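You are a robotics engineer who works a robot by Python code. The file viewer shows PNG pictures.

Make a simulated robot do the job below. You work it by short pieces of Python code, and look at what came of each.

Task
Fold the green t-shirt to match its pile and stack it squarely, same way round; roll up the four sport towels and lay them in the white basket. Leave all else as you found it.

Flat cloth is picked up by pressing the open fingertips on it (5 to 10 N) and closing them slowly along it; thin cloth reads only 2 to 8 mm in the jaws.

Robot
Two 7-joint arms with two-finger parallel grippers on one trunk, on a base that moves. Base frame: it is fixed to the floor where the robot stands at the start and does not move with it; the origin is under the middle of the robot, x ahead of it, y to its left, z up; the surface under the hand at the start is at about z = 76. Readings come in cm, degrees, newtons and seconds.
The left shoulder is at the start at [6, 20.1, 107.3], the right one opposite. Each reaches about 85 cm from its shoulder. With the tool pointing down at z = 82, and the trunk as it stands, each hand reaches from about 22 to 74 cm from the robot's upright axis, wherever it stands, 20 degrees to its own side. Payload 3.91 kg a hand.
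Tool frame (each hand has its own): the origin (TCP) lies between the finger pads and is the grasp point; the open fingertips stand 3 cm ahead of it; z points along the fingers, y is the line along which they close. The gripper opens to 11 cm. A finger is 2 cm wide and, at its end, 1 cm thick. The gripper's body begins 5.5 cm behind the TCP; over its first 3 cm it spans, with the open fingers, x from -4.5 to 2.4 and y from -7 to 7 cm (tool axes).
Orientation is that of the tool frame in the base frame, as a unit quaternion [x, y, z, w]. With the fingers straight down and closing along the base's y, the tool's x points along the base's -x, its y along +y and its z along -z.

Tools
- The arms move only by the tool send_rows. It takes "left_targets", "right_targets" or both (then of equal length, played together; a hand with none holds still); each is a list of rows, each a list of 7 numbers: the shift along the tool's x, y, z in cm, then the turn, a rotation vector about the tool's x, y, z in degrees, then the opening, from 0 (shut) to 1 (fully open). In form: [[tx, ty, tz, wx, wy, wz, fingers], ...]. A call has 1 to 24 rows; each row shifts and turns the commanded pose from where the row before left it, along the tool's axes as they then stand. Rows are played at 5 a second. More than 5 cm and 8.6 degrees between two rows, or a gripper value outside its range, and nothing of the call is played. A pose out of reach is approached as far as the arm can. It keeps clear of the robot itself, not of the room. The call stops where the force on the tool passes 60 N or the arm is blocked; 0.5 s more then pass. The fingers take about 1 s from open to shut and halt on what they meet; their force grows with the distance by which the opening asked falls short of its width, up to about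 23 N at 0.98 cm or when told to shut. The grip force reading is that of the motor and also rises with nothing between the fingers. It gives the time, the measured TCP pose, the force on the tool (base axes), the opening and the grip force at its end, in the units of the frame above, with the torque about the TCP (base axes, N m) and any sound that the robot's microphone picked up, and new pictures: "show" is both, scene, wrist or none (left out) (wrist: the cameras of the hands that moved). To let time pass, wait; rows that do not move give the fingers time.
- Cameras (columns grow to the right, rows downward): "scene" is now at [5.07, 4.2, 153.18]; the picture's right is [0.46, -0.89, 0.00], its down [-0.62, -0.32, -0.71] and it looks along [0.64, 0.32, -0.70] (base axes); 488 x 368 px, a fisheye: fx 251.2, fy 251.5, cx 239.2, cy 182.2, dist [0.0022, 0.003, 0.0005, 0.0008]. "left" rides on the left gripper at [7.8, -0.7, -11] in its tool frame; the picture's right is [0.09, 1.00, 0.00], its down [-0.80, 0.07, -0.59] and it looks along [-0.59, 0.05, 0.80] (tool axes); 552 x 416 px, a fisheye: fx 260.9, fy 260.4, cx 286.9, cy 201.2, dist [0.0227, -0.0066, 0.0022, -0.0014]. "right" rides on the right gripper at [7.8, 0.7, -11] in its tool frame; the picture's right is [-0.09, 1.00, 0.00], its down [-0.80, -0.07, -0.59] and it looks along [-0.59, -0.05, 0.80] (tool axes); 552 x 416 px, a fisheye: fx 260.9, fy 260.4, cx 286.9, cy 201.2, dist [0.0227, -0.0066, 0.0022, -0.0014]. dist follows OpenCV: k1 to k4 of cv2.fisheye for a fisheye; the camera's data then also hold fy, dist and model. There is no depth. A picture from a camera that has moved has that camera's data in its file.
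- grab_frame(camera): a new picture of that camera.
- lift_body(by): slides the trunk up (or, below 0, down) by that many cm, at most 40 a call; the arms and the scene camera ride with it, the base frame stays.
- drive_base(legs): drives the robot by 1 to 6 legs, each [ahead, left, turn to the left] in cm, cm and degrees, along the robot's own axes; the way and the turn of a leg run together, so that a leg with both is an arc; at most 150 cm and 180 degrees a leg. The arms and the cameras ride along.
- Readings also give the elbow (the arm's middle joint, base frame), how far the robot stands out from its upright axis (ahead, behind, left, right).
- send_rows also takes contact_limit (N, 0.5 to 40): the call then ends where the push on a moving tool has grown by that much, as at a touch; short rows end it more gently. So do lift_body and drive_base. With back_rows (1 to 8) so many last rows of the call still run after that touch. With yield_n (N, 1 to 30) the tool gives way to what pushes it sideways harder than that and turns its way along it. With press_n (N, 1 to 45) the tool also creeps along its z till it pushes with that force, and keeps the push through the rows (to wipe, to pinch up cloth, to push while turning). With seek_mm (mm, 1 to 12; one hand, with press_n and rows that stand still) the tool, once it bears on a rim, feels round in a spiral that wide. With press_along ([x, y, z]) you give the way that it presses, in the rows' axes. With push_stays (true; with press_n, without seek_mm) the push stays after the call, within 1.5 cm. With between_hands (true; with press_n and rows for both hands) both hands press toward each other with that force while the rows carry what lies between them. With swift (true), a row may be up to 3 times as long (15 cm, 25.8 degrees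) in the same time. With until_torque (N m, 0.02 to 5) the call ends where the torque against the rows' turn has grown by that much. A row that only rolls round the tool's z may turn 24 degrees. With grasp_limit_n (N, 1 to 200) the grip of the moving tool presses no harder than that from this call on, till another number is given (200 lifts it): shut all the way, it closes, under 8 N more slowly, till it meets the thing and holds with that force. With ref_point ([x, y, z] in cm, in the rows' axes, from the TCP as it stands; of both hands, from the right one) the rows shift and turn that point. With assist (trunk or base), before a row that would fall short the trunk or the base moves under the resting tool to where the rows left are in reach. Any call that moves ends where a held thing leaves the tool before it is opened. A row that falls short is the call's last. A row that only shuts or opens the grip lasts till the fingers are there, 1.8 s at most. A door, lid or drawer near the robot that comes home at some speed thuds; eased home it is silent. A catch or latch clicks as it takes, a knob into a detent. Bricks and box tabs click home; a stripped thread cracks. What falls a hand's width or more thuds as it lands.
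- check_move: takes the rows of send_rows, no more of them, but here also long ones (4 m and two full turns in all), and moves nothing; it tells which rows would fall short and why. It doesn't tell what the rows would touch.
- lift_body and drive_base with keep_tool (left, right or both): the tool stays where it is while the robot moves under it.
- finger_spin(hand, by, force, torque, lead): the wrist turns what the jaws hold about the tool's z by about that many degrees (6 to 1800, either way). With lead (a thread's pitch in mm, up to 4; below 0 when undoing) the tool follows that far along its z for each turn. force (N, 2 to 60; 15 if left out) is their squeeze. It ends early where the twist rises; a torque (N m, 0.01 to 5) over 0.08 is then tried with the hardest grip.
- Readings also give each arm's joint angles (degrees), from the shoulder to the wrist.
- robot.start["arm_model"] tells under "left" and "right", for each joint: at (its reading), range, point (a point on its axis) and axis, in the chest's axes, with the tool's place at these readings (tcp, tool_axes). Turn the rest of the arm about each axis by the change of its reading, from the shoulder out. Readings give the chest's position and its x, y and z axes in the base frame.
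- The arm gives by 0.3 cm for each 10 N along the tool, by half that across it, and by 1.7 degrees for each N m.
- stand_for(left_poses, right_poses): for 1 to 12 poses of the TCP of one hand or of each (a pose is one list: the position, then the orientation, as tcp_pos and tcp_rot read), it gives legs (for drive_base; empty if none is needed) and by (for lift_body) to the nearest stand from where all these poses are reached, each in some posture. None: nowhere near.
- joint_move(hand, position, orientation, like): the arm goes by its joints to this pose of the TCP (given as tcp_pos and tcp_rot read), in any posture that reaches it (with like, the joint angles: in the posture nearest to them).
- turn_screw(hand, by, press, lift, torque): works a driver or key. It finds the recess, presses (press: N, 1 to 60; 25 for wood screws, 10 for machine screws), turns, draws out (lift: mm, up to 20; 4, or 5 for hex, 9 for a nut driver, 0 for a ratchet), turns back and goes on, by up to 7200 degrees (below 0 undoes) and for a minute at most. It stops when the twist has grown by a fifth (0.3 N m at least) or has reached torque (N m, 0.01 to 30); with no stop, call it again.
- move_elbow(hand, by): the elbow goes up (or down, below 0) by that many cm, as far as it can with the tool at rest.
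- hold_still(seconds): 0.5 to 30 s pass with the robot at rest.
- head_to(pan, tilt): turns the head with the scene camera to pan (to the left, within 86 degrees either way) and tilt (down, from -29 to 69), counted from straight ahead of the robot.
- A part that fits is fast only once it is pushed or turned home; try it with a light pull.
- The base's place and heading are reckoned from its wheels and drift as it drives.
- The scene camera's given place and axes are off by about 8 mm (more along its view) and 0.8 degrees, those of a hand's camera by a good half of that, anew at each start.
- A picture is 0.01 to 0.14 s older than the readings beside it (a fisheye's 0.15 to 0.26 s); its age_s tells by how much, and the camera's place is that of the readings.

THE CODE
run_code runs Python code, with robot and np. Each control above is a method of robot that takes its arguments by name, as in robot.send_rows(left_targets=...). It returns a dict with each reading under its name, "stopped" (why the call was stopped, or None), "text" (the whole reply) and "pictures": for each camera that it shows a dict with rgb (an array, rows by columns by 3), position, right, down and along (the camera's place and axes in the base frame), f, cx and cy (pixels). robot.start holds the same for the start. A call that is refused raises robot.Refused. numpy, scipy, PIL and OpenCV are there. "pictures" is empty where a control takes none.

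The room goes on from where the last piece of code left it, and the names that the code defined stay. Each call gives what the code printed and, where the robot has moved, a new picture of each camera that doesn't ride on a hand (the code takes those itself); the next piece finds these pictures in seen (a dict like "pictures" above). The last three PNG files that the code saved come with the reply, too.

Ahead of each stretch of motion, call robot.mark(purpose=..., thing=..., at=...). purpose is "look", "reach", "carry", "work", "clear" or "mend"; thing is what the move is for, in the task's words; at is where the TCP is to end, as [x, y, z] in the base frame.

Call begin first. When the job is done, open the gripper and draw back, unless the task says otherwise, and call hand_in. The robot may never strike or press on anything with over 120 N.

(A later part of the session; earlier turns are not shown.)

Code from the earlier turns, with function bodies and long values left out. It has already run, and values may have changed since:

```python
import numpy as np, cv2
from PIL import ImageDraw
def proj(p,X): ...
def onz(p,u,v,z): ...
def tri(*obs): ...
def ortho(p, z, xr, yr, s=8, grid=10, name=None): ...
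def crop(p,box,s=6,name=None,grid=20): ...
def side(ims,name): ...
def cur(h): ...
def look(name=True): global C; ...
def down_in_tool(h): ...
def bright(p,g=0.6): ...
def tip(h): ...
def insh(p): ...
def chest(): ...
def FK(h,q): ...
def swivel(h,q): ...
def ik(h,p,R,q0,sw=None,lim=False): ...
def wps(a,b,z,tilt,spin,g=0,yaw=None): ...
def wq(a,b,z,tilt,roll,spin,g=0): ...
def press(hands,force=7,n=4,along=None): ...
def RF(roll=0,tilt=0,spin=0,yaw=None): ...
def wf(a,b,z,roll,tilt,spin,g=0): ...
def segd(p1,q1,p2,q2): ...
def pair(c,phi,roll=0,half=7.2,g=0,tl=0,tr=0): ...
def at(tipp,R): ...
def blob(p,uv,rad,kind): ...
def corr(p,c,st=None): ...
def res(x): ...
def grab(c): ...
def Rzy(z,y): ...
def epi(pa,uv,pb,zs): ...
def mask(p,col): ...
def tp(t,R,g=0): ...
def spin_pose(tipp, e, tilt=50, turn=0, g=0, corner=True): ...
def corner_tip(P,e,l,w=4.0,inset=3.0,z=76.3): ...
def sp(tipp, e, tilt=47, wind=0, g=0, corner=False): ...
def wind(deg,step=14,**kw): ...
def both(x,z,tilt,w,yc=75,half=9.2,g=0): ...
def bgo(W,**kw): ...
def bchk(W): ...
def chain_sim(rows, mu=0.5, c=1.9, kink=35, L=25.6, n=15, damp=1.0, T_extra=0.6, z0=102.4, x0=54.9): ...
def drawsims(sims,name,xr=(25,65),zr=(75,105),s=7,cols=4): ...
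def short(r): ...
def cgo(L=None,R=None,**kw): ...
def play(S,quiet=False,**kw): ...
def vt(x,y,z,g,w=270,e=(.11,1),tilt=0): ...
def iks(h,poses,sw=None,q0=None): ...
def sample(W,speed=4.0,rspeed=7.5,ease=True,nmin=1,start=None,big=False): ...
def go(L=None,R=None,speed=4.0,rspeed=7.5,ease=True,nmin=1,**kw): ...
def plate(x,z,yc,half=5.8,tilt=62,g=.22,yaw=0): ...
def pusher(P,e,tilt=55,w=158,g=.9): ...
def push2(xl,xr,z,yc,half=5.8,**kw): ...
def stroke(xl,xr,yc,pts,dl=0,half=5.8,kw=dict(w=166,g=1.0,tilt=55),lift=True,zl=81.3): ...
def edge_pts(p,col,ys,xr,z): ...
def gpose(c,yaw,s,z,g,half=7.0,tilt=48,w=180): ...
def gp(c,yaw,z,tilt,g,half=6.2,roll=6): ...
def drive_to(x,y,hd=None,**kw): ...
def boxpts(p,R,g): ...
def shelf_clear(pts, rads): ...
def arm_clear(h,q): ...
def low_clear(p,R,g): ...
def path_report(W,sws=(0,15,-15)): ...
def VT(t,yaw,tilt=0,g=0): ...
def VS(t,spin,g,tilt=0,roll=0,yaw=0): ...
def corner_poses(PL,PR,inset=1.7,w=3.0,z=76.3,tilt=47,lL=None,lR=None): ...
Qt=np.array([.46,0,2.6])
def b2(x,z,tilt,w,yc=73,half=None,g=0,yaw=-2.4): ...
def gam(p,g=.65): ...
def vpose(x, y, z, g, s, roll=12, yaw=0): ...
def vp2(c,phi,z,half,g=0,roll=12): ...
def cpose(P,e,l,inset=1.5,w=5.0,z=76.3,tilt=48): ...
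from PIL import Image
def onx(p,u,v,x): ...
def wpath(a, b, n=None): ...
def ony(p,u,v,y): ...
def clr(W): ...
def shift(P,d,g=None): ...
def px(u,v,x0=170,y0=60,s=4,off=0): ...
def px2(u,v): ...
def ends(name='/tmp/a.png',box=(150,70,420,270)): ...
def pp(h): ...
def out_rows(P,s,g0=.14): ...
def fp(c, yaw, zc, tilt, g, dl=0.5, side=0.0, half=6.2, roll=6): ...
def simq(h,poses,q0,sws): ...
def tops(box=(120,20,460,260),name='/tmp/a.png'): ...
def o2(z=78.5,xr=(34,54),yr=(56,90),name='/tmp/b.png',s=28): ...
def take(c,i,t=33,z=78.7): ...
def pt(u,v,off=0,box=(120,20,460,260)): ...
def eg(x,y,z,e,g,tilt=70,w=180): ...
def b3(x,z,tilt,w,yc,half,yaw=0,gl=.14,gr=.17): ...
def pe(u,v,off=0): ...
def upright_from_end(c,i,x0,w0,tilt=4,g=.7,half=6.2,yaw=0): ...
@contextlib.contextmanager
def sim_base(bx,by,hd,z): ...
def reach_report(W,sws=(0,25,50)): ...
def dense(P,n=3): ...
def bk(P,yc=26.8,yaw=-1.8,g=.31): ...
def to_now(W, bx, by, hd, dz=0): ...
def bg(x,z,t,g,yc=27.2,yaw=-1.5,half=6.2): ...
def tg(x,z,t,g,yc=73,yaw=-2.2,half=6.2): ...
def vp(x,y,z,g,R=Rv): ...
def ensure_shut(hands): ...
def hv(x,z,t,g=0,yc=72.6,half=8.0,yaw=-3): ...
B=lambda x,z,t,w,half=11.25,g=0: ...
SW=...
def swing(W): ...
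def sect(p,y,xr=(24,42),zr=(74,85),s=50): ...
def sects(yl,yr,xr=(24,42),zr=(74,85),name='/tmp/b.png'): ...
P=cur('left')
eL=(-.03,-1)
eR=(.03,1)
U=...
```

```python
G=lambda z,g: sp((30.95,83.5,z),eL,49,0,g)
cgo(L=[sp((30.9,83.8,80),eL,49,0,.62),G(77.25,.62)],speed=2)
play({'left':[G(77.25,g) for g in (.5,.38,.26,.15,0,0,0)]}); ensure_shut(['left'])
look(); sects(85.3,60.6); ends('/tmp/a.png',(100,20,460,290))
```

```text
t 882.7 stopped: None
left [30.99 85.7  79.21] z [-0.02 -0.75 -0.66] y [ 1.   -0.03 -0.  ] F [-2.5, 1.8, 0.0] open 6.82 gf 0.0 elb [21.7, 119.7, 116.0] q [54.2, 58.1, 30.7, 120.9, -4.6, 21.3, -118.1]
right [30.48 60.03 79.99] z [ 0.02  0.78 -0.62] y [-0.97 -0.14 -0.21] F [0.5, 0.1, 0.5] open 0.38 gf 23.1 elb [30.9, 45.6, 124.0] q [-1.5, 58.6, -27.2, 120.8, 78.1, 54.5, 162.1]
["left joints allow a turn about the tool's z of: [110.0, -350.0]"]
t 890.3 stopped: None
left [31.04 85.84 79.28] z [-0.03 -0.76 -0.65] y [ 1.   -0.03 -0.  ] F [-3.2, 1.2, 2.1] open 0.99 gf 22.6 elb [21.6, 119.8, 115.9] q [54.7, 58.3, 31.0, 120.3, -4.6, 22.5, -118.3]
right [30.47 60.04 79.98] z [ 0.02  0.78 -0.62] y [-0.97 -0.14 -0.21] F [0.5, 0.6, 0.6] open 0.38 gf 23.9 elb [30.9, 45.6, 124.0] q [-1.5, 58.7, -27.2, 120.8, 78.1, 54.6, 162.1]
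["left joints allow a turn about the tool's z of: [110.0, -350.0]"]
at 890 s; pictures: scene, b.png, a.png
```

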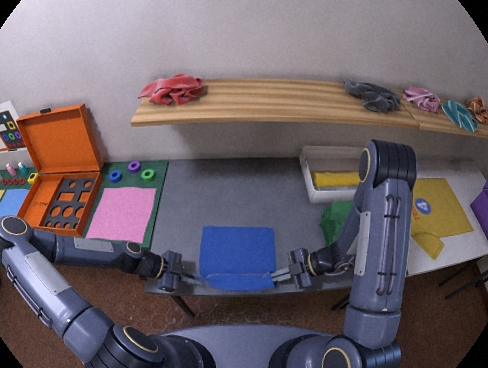

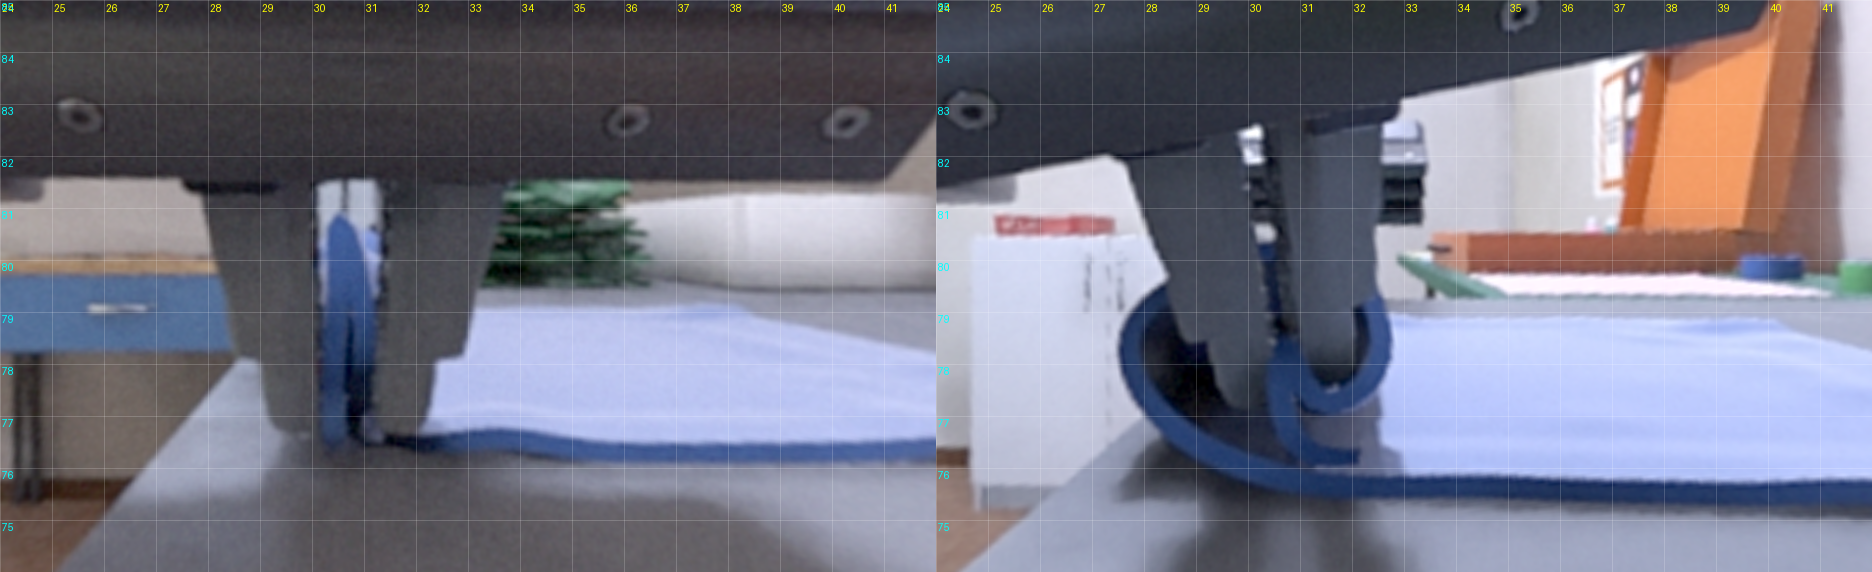

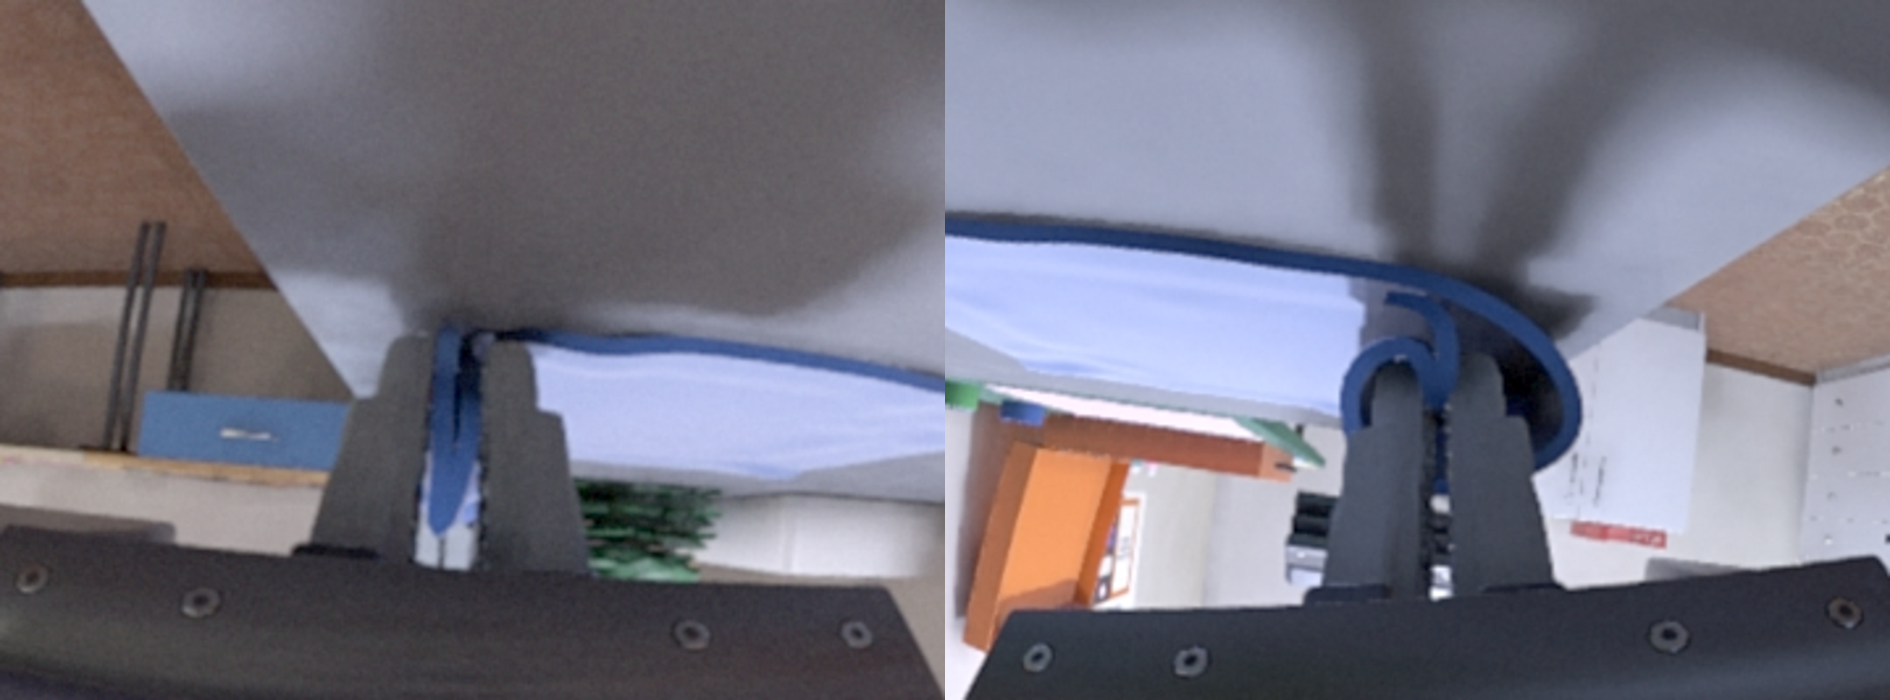

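```python
robot.mark(purpose='work',thing='blue sport towel',at=[30.3,60,81])
P=cur('right')
cgo(R=out_rows(P,-1),speed=1.6,ease=False)
U=[sp((30.4,56.2,82.3),eR,50,270,.4),sp((30.3,57,83),eR,50,180,.5),sp((30.3,58.5,83),eR,50,90,.58),sp((30.3,60.2,82.6),eR,49,25,.6),sp((30.3,61.6,81.8),eR,49,0,.62)]
cgo(R=U,rspeed=22)
look(); sects(85.3,60.6); ortho(gam(C['scene']),78,(22,56),(52,94),22,2,'/tmp/o.png')
```

```text
t 891.7 stopped: None
left [31.05 85.82 79.27] z [-0.03 -0.76 -0.65] y [ 1.   -0.03 -0.  ] F [-2.2, 0.8, 2.7] open 0.99 gf 22.5 elb [21.5, 119.9, 115.8] q [54.8, 58.3, 31.1, 120.4, -4.6, 22.4, -118.4]
right [30.27 54.36 82.29] z [ 0.02  0.78 -0.62] y [-0.97 -0.15 -0.21] F [0.4, 0.2, -0.2] open 3.33 gf 0.1 elb [29.0, 43.3, 125.9] q [1.9, 53.2, -33.8, 119.1, 67.2, 60.7, 166.0]
["right joints allow a turn about the tool's z of: [10.0, -360.0]"]
t 895.6 stopped: None
left [31.05 85.81 79.28] z [-0.03 -0.76 -0.65] y [ 1.   -0.03 -0.  ] F [-2.1, 1.2, 2.6] open 0.99 gf 22.6 elb [21.5, 119.9, 115.8] q [54.8, 58.3, 31.1, 120.4, -4.7, 22.4, -118.4]
right [30.28 59.39 83.81] z [ 0.02  0.76 -0.65] y [-1.    0.03 -0.  ] F [0.4, 0.0, -0.1] open 6.69 gf 0.0 elb [18.8, 25.7, 120.2] q [48.3, 51.5, 33.0, 124.7, 2.8, 21.5, -116.9]
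["right joints allow a turn about the tool's z of: [350.0, -120.0]"]
at 896 s; pictures: scene, b.png, o.png
```

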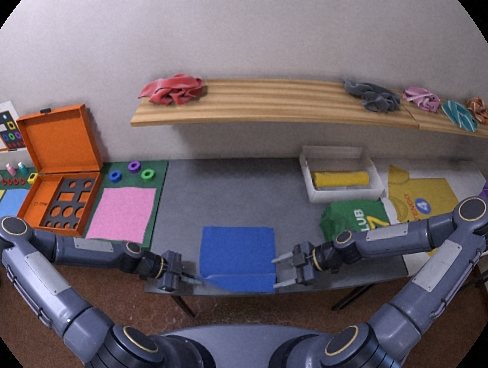

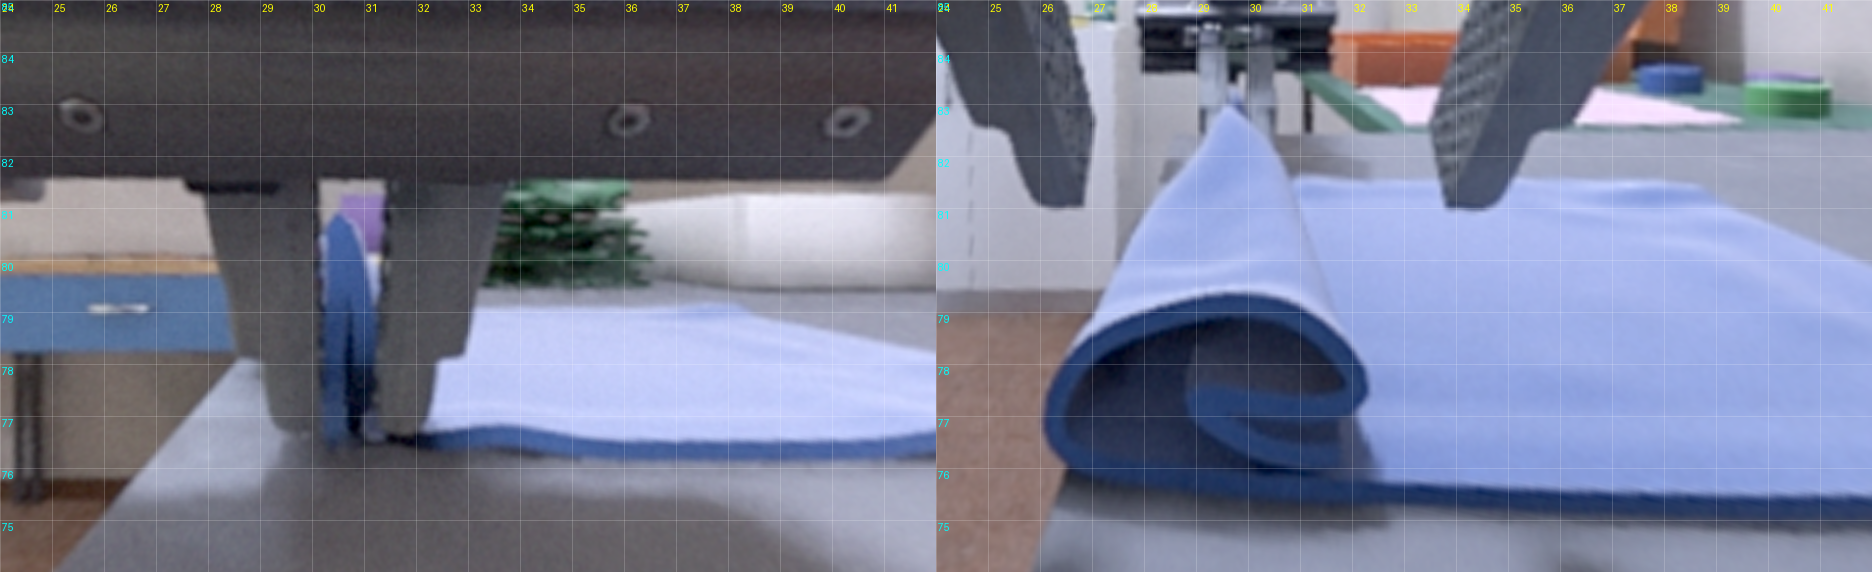

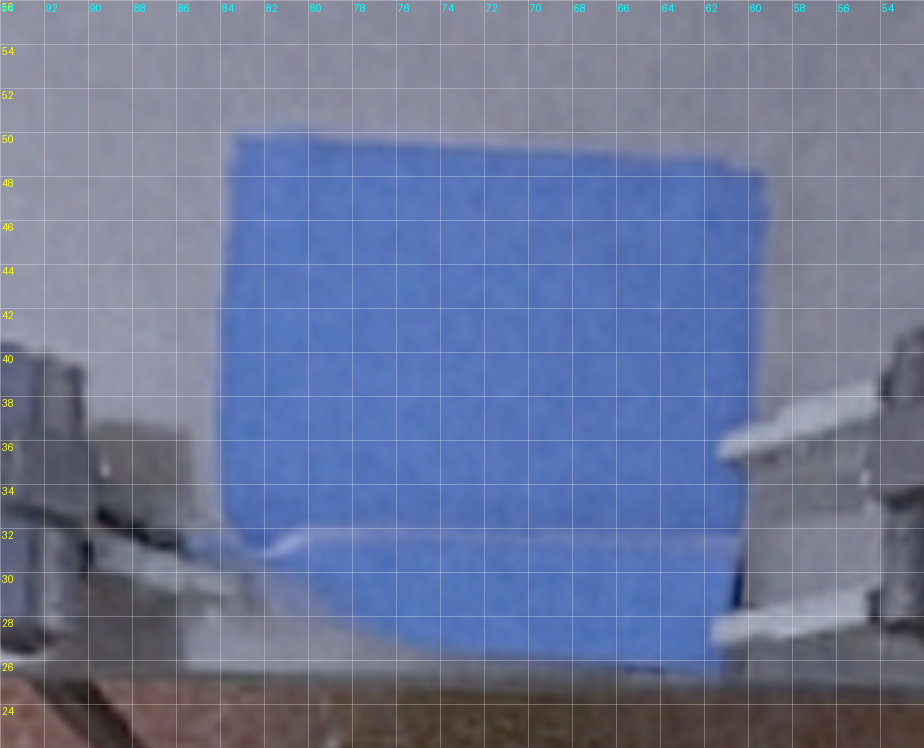

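```python
G=lambda z,g,x=29.35: sp((x,62.4,z),eR,49,0,g)
cgo(R=[sp((29.4,62.2,80.2),eR,49,0,.68),G(77.2,.68)],speed=2)
play({'right':[G(77.2,g,x) for g,x in ((.55,29.4),(.42,29.45),(.28,29.5),(.15,29.55),(0,29.6),(0,29.6),(0,29.6))]}); ensure_shut(['right'])
look(); sects(85.3,60.6); ortho(gam(C['scene']),78,(22,56),(52,94),22,2,'/tmp/o.png')
for h in ('left','right'):
    p,R,g=cur(h); print(h,p+R.apply(Qt))
```

```text
t 896.7 stopped: None
left [31.05 85.81 79.28] z [-0.02 -0.76 -0.65] y [ 1.   -0.03 -0.  ] F [-2.0, 1.3, 2.5] open 0.99 gf 22.6 elb [21.5, 119.9, 115.8] q [54.8, 58.3, 31.1, 120.4, -4.7, 22.4, -118.4]
right [29.22 60.11 79.12] z [ 0.02  0.76 -0.65] y [-1.    0.03 -0.  ] F [0.5, 0.4, 0.3] open 7.49 gf 0.1 elb [20.6, 24.9, 115.4] q [48.7, 60.2, 29.1, 123.2, -0.7, 15.8, -119.6]
["right joints allow a turn about the tool's z of: [350.0, -110.0]"]
t 899.6 stopped: None
left [31.05 85.81 79.27] z [-0.03 -0.76 -0.65] y [ 1.   -0.03 -0.  ] F [-2.1, 1.2, 2.6] open 0.99 gf 22.5 elb [21.5, 119.9, 115.8] q [54.8, 58.3, 31.1, 120.4, -4.6, 22.4, -118.4]
right [29.57 60.15 79.25] z [ 0.02  0.75 -0.66] y [-1.    0.03  0.01] F [0.4, 0.4, 0.6] open 1.79 gf 21.5 elb [20.9, 25.2, 115.8] q [47.7, 59.8, 28.9, 122.7, -0.4, 16.1, -118.6]
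["right joints allow a turn about the tool's z of: [350.0, -110.0]"]
left [30.99 84.14 77.22]
right [29.61 61.8  77.19]
at 900 s; pictures: scene, b.png, o.png
```

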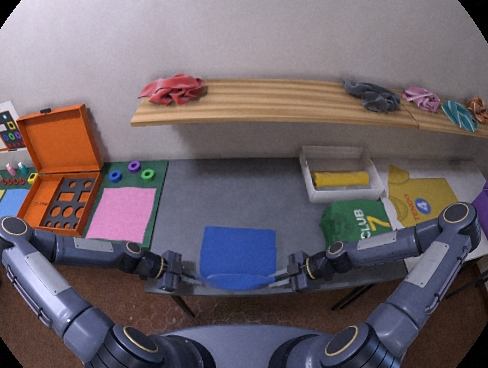

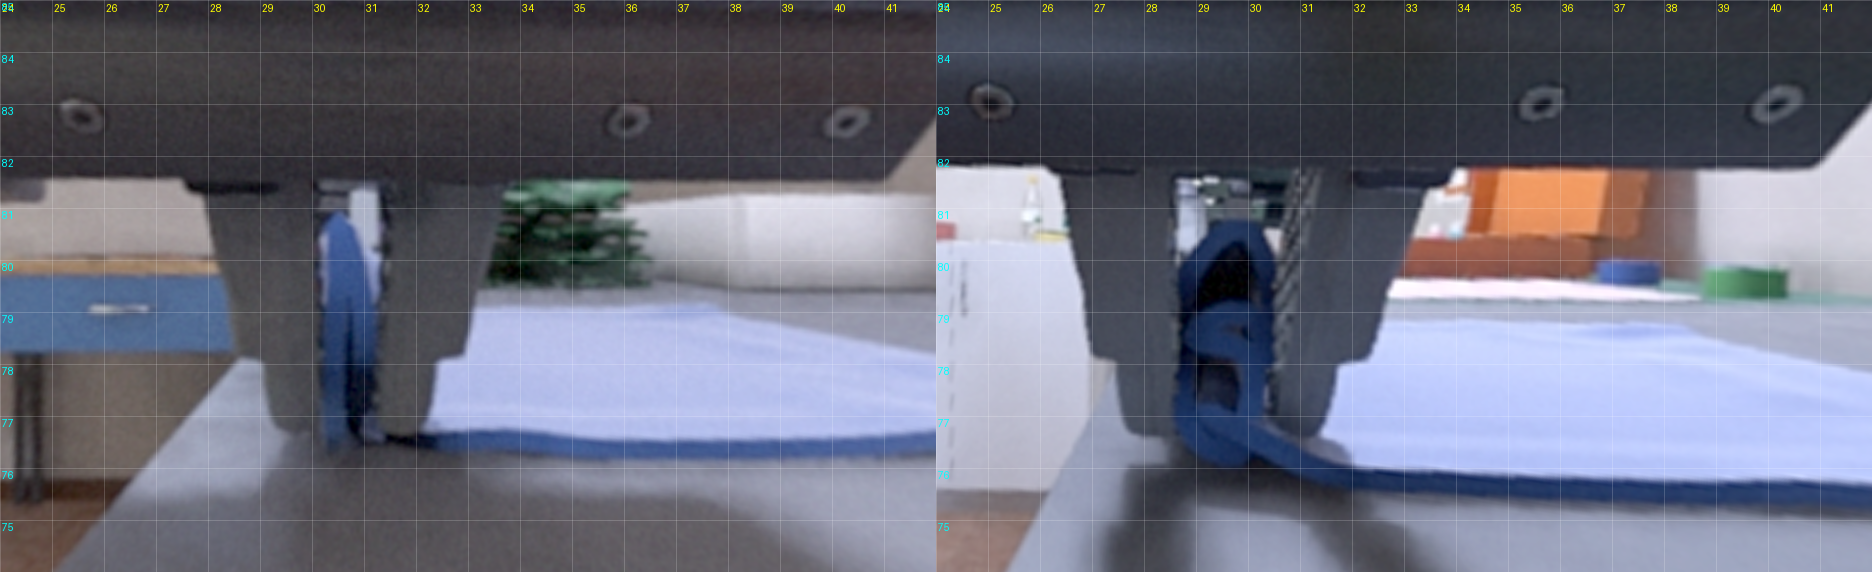

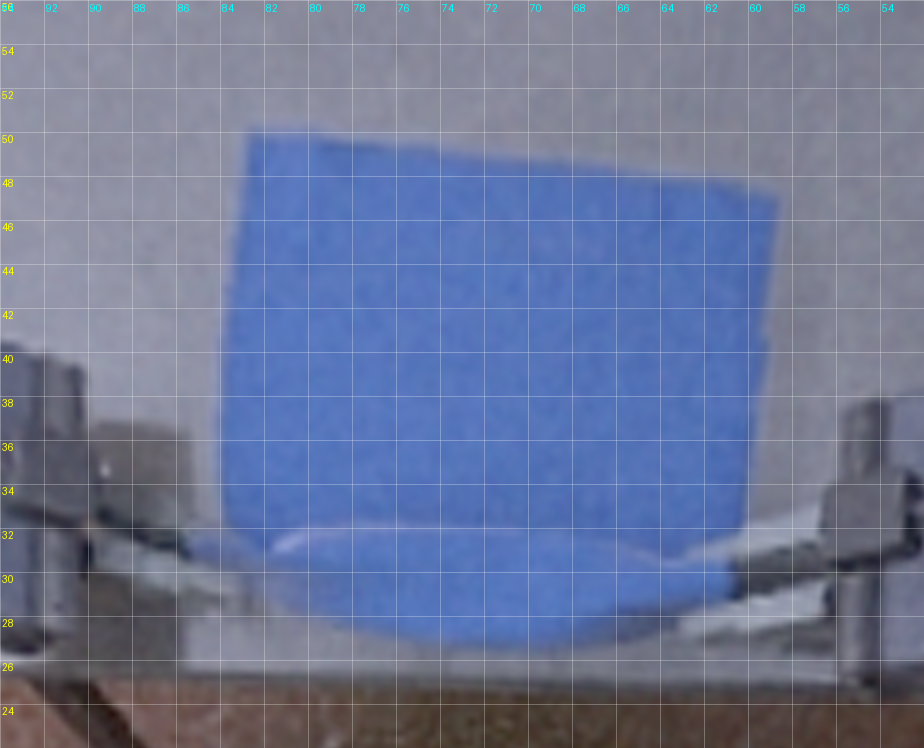

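```python
robot.mark(purpose='work',thing='blue sport towel',at=[34.5,85,98])
YC=73.0
W=[b2(30.6,80,52,0,YC,11.15,0,-3.4),b2(32,87,65,0,YC,11.0,0,-3),b2(34.5,97.5,82,0,YC,10.85,0,-2.5)]
bgo(W)
look(); ends('/tmp/a.png',(100,20,460,290)); crop(gam(C['scene']),(150,170,330,310),6,'/tmp/b.png',0)
```

```text
t 901.3 stopped: None
left [35.01 86.27 98.37] z [-0.04 -0.99 -0.15] y [ 1.   -0.04 -0.  ] F [-3.6, 0.2, -0.1] open 0.99 gf 22.2 elb [14.1, 123.1, 116.9] q [70.7, 54.2, 57.5, 114.5, 17.1, 55.1, -120.7]
right [33.82 59.72 98.38] z [ 0.04  0.99 -0.14] y [-1.    0.04 -0.  ] F [-0.5, 2.6, -1.2] open 1.73 gf 20.3 elb [12.2, 20.9, 115.7] q [66.7, 56.9, 58.5, 117.8, 17.4, 47.3, -120.1]
["left joints allow a turn about the tool's z of: [120.0, -330.0]", "right joints allow a turn about the tool's z of: [330.0, -120.0]"]
at 903 s; pictures: scene, a.png, b.png
```

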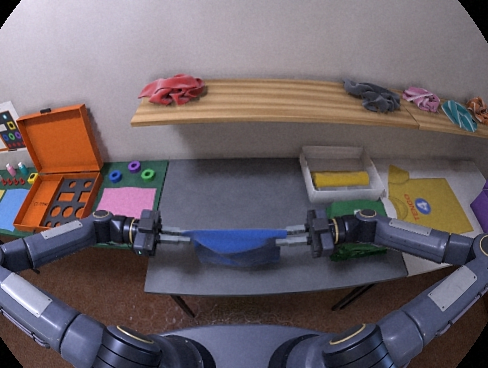

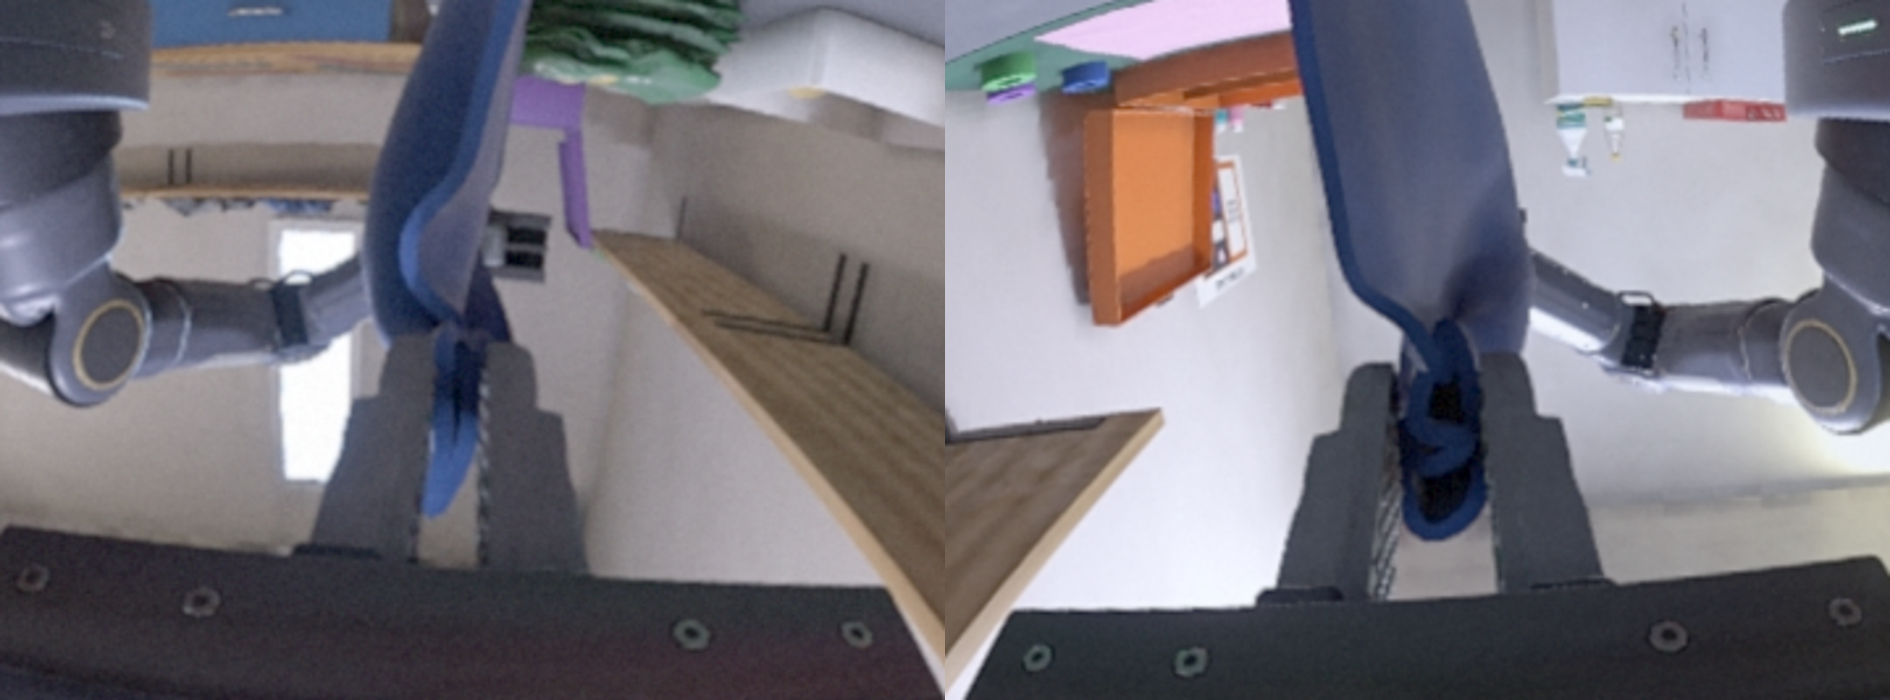

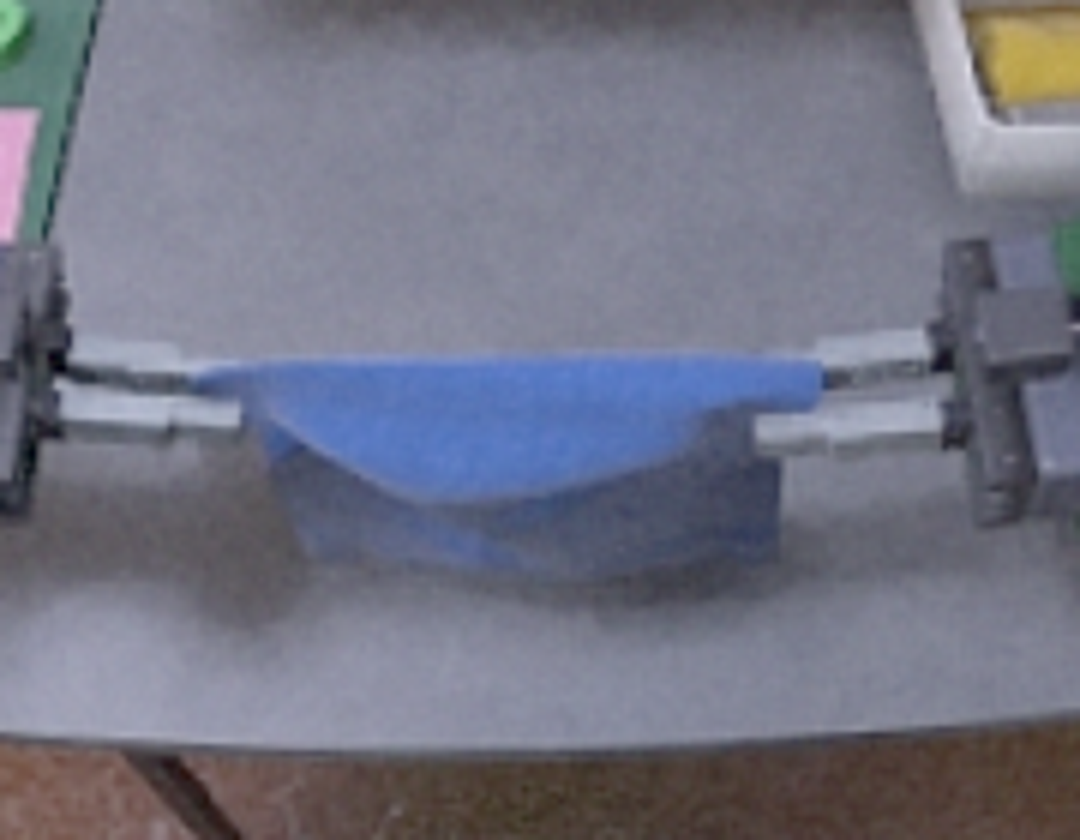

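```python
def zoom(box_l=(230,140,330,240),box_r=(240,140,340,240),name='/tmp/a.png',g=None):
    a=crop(gam(C['left']),box_l,9,grid=0); b=crop(gam(C['right']),box_r,9,grid=0)
    def br(i):
        x=np.asarray(i).astype(float)/255; return Image.fromarray((255*np.clip(x*1.3,0,1)**0.7).astype(np.uint8))
    side([br(a),br(b)],name)
zoom()
```

```text
at 903 s; pictures: a.png
```

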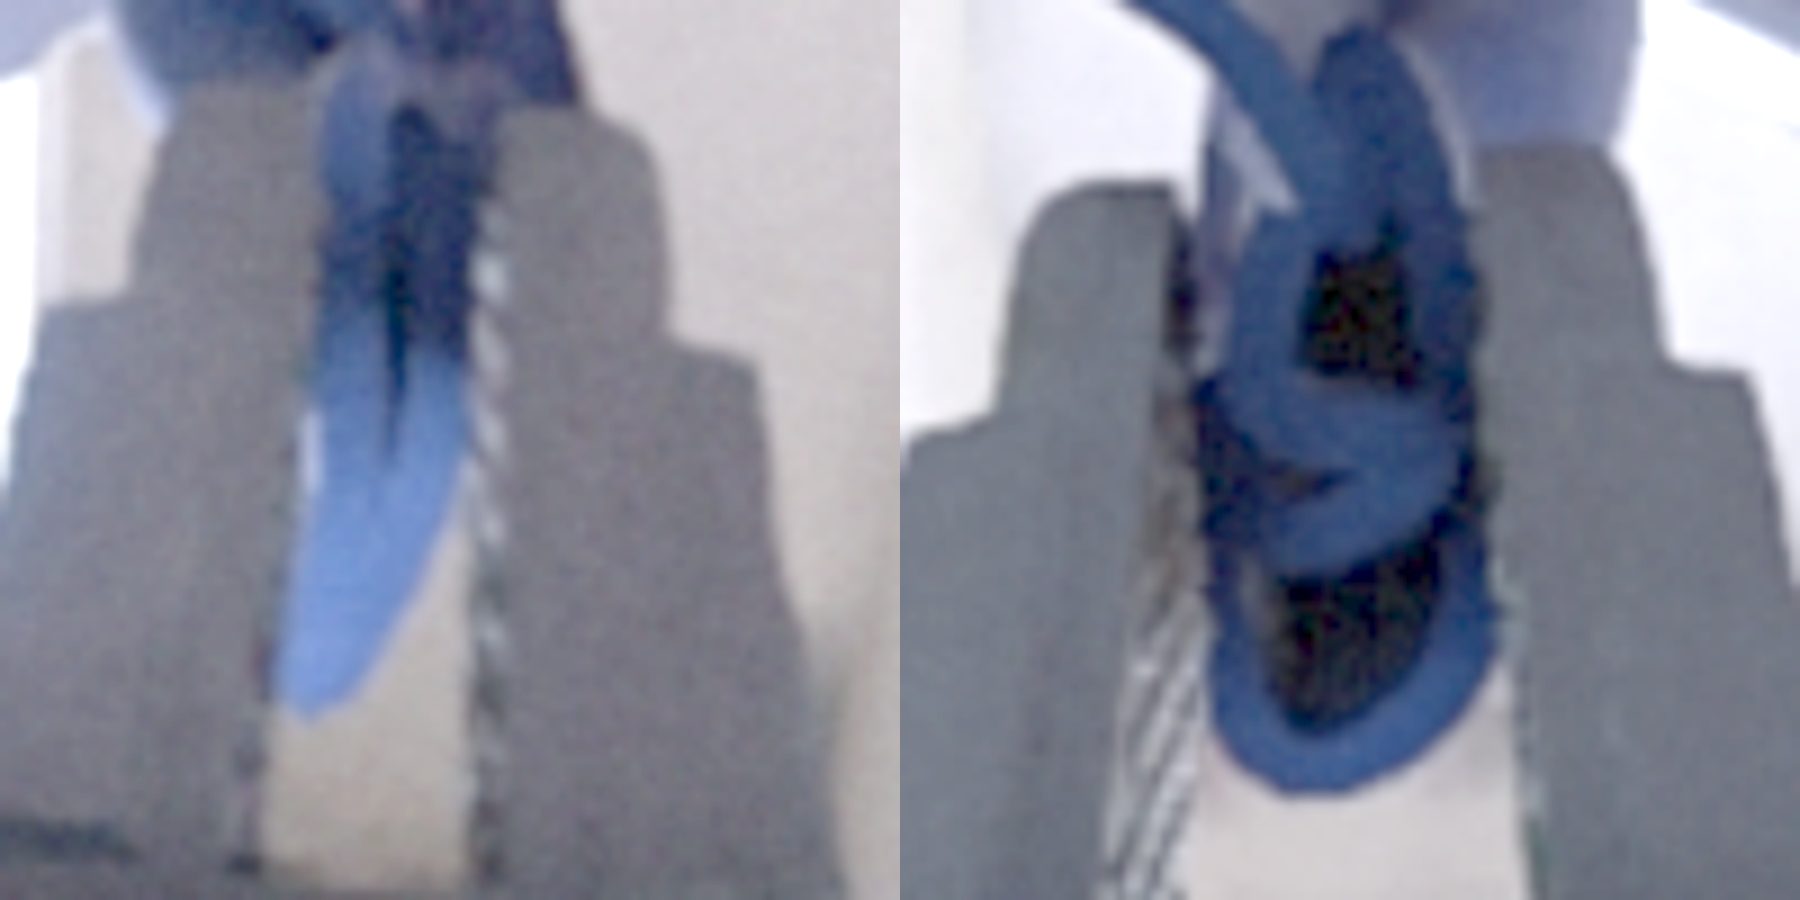

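```python
YW=-2.5
B=lambda x,z,t,w,half=10.8,g=0: b2(x,z,t,w,YC,half,g,YW)
bgo([B(35,97.5,83,42,10.75),B(35.5,97.5,84,85,10.7)],rspeed=14)
P=cur('right')
play({'right':[shift(P,(0,0,0),g) for g in (.22,.22,0,0,0)]}); ensure_shut(['right'])
look(); zoom(); crop(gam(C['scene']),(150,170,330,310),6,'/tmp/b.png',0)
```

```text
t 904.7 stopped: None
left [36.6  86.15 97.75] z [-0.05 -0.99 -0.1 ] y [ 0.1   0.1  -0.99] F [-3.9, 0.3, -0.4] open 0.8 gf 18.0 elb [19.1, 118.7, 122.0] q [55.0, 46.8, 36.0, 110.5, 35.5, 64.5, -53.3]
right [35.38 59.65 97.69] z [ 0.05  0.99 -0.1 ] y [-0.08  0.11  0.99] F [-0.2, 2.1, -1.1] open 0.8 gf 15.2 elb [16.7, 25.0, 121.4] q [52.4, 48.6, 38.1, 114.5, 39.0, 56.5, -54.6]
["left joints allow a turn about the tool's z of: [200.0, -250.0]", "right joints allow a turn about the tool's z of: [250.0, -200.0]"]
t 907.1 stopped: None
left [36.6  86.2  97.77] z [-0.05 -0.99 -0.1 ] y [ 0.09  0.1  -0.99] F [-3.8, 2.1, -0.5] open 0.8 gf 18.2 elb [19.0, 118.7, 122.1] q [54.9, 46.7, 35.9, 110.4, 35.5, 64.6, -53.0]
right [35.37 59.66 97.73] z [ 0.05  0.99 -0.1 ] y [-0.08  0.11  0.99] F [-0.7, 0.6, -0.9] open 0.0 gf 17.2 elb [16.7, 25.0, 121.4] q [52.4, 48.5, 38.2, 114.6, 38.9, 56.5, -54.6]
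["right joints allow a turn about the tool's z of: [250.0, -200.0]"]
at 909 s; pictures: scene, a.png, b.png
```

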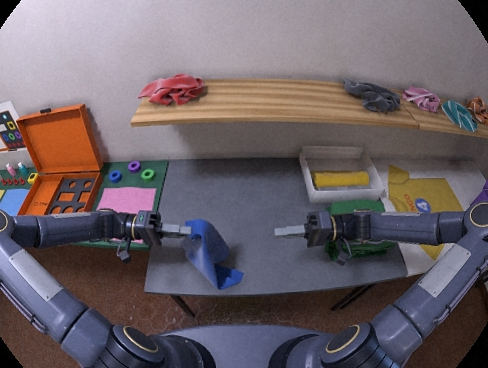

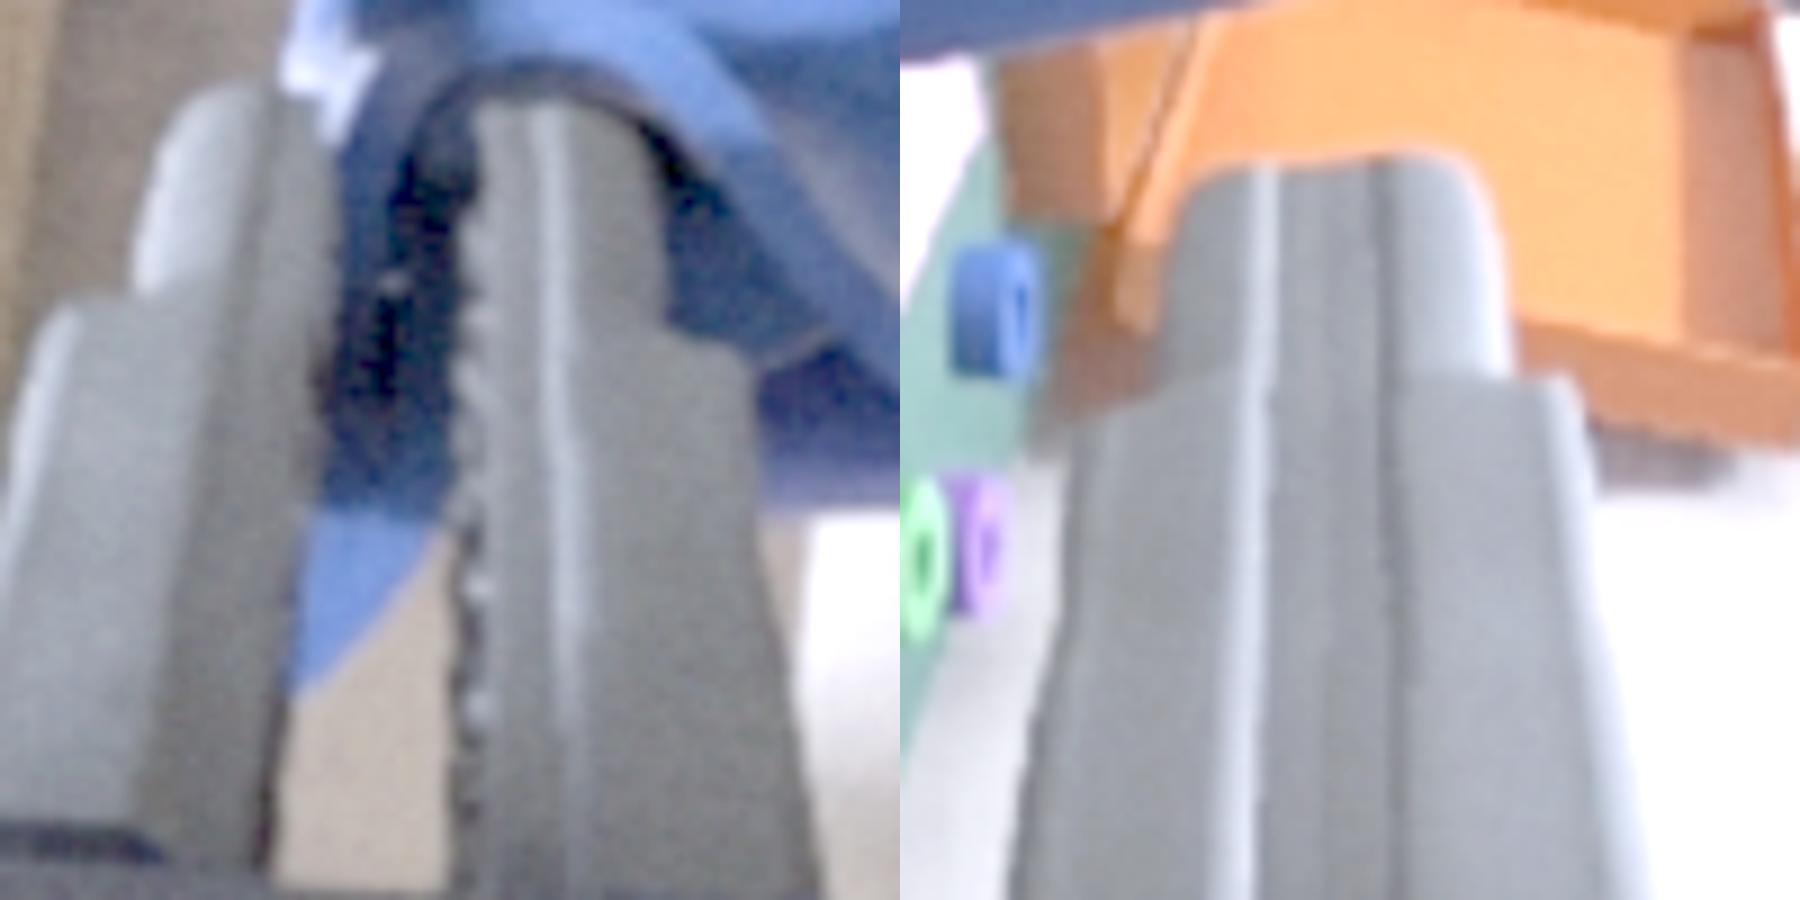

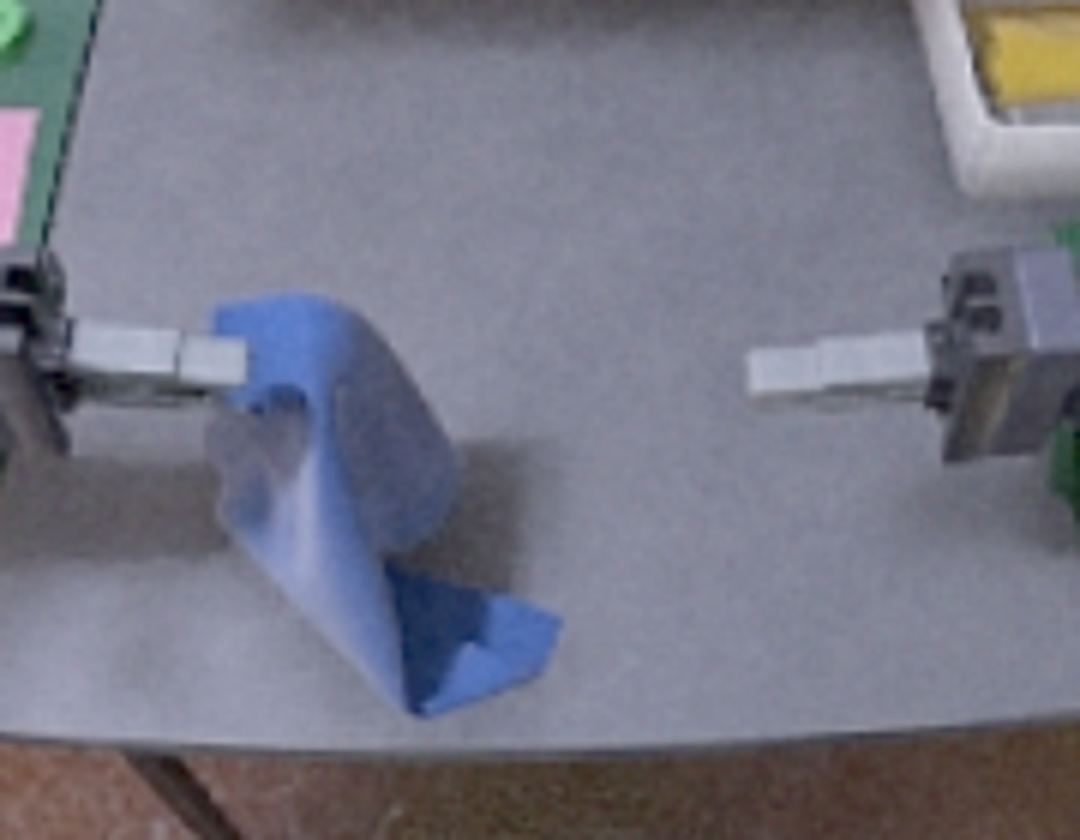

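```python
look(); side([Image.fromarray(gam(C['left'])['rgb']).resize((966,728),Image.BICUBIC),Image.fromarray(gam(C['right'])['rgb']).resize((966,728),Image.BICUBIC)],'/tmp/a.png')
crop(gam(C['scene']),(170,205,270,300),10,'/tmp/b.png',10)
```

```text
at 910 s; pictures: a.png, b.png
```

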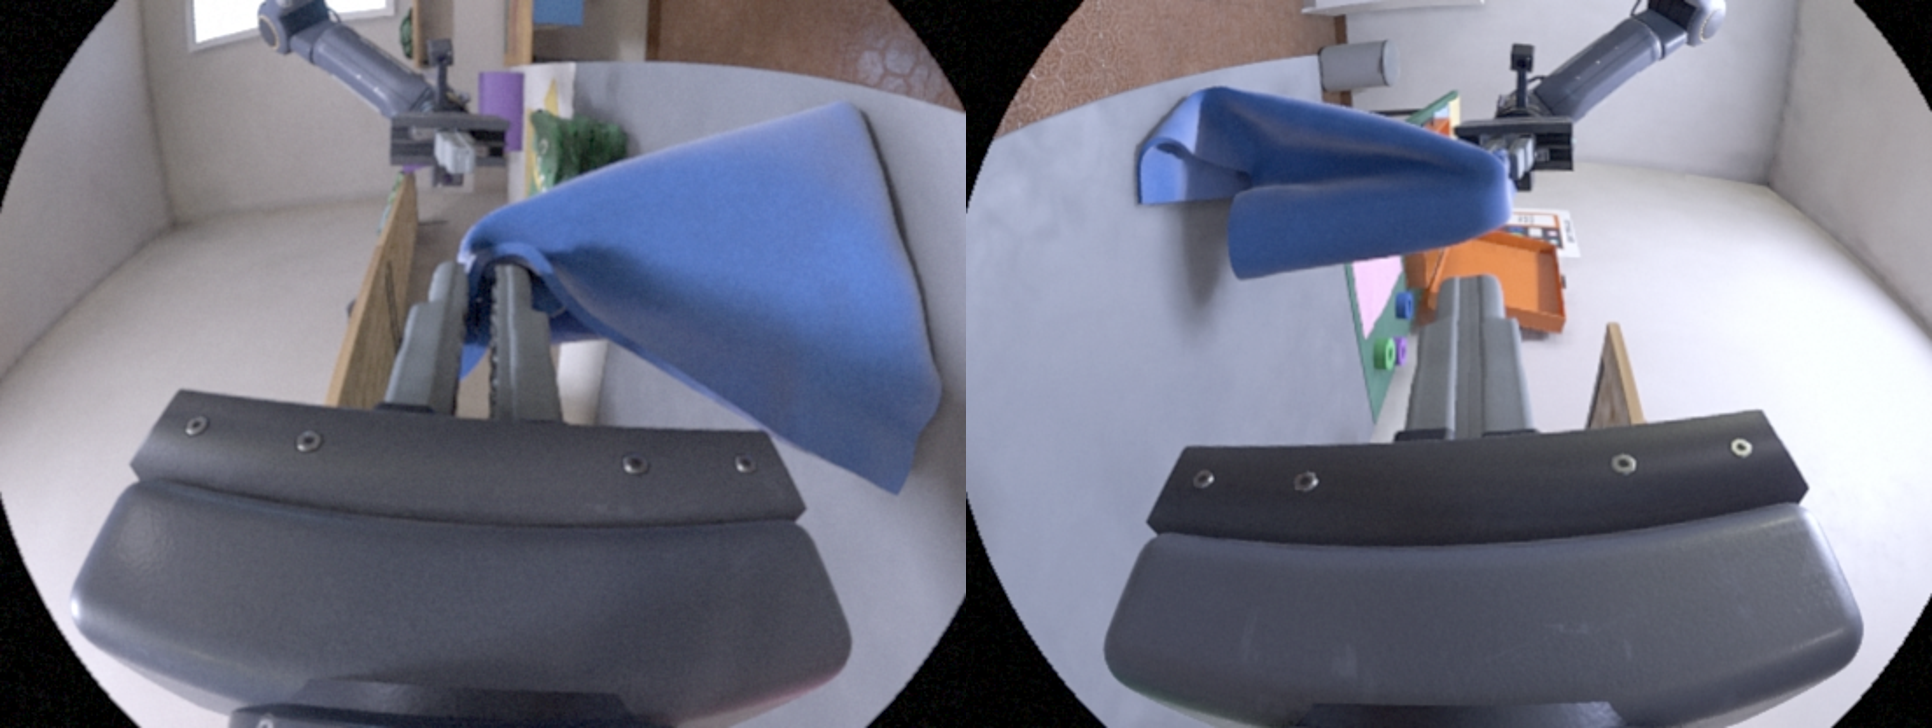

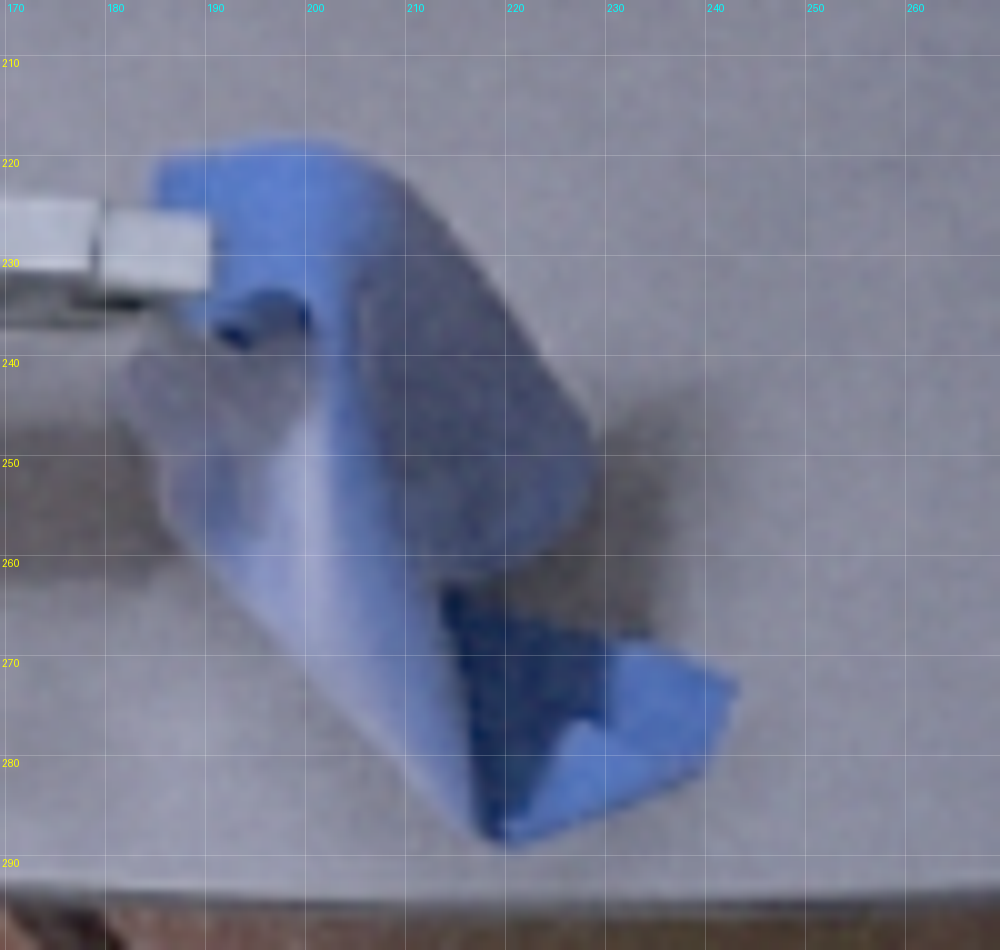

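```python
crop(gam(C['right']),(85,35,325,185),8,'/tmp/a.png',10)
print(C['right']['position'],C['scene']['position'])
for pr,ps in [((157,157),(227,245)),((153,135),(227,255)),((156,112),(218,262)),((100,117),(243,273)),((140,51),(218,289))]:
    print(tri((C['right'],*pr),(C['scene'],*ps)))
```

```text
[26.56 48.95 98.82] [  3.91  72.43 151.76]
(array([41.86, 75.14, 78.53]), [0.12537605113662414, 0.12537605113660594])
(array([38.38, 75.16, 78.81]), [0.12518439215672747, 0.1251843921567422])
(array([36.33, 78.09, 78.08]), [0.11842980323482274, 0.11842980323482818])
(array([33.38, 70.36, 75.59]), [0.2528437668257871, 0.25284376682579546])
(array([27.7 , 78.25, 77.36]), [0.2931707566647748, 0.2931707566647821])
at 910 s; pictures: a.png
```

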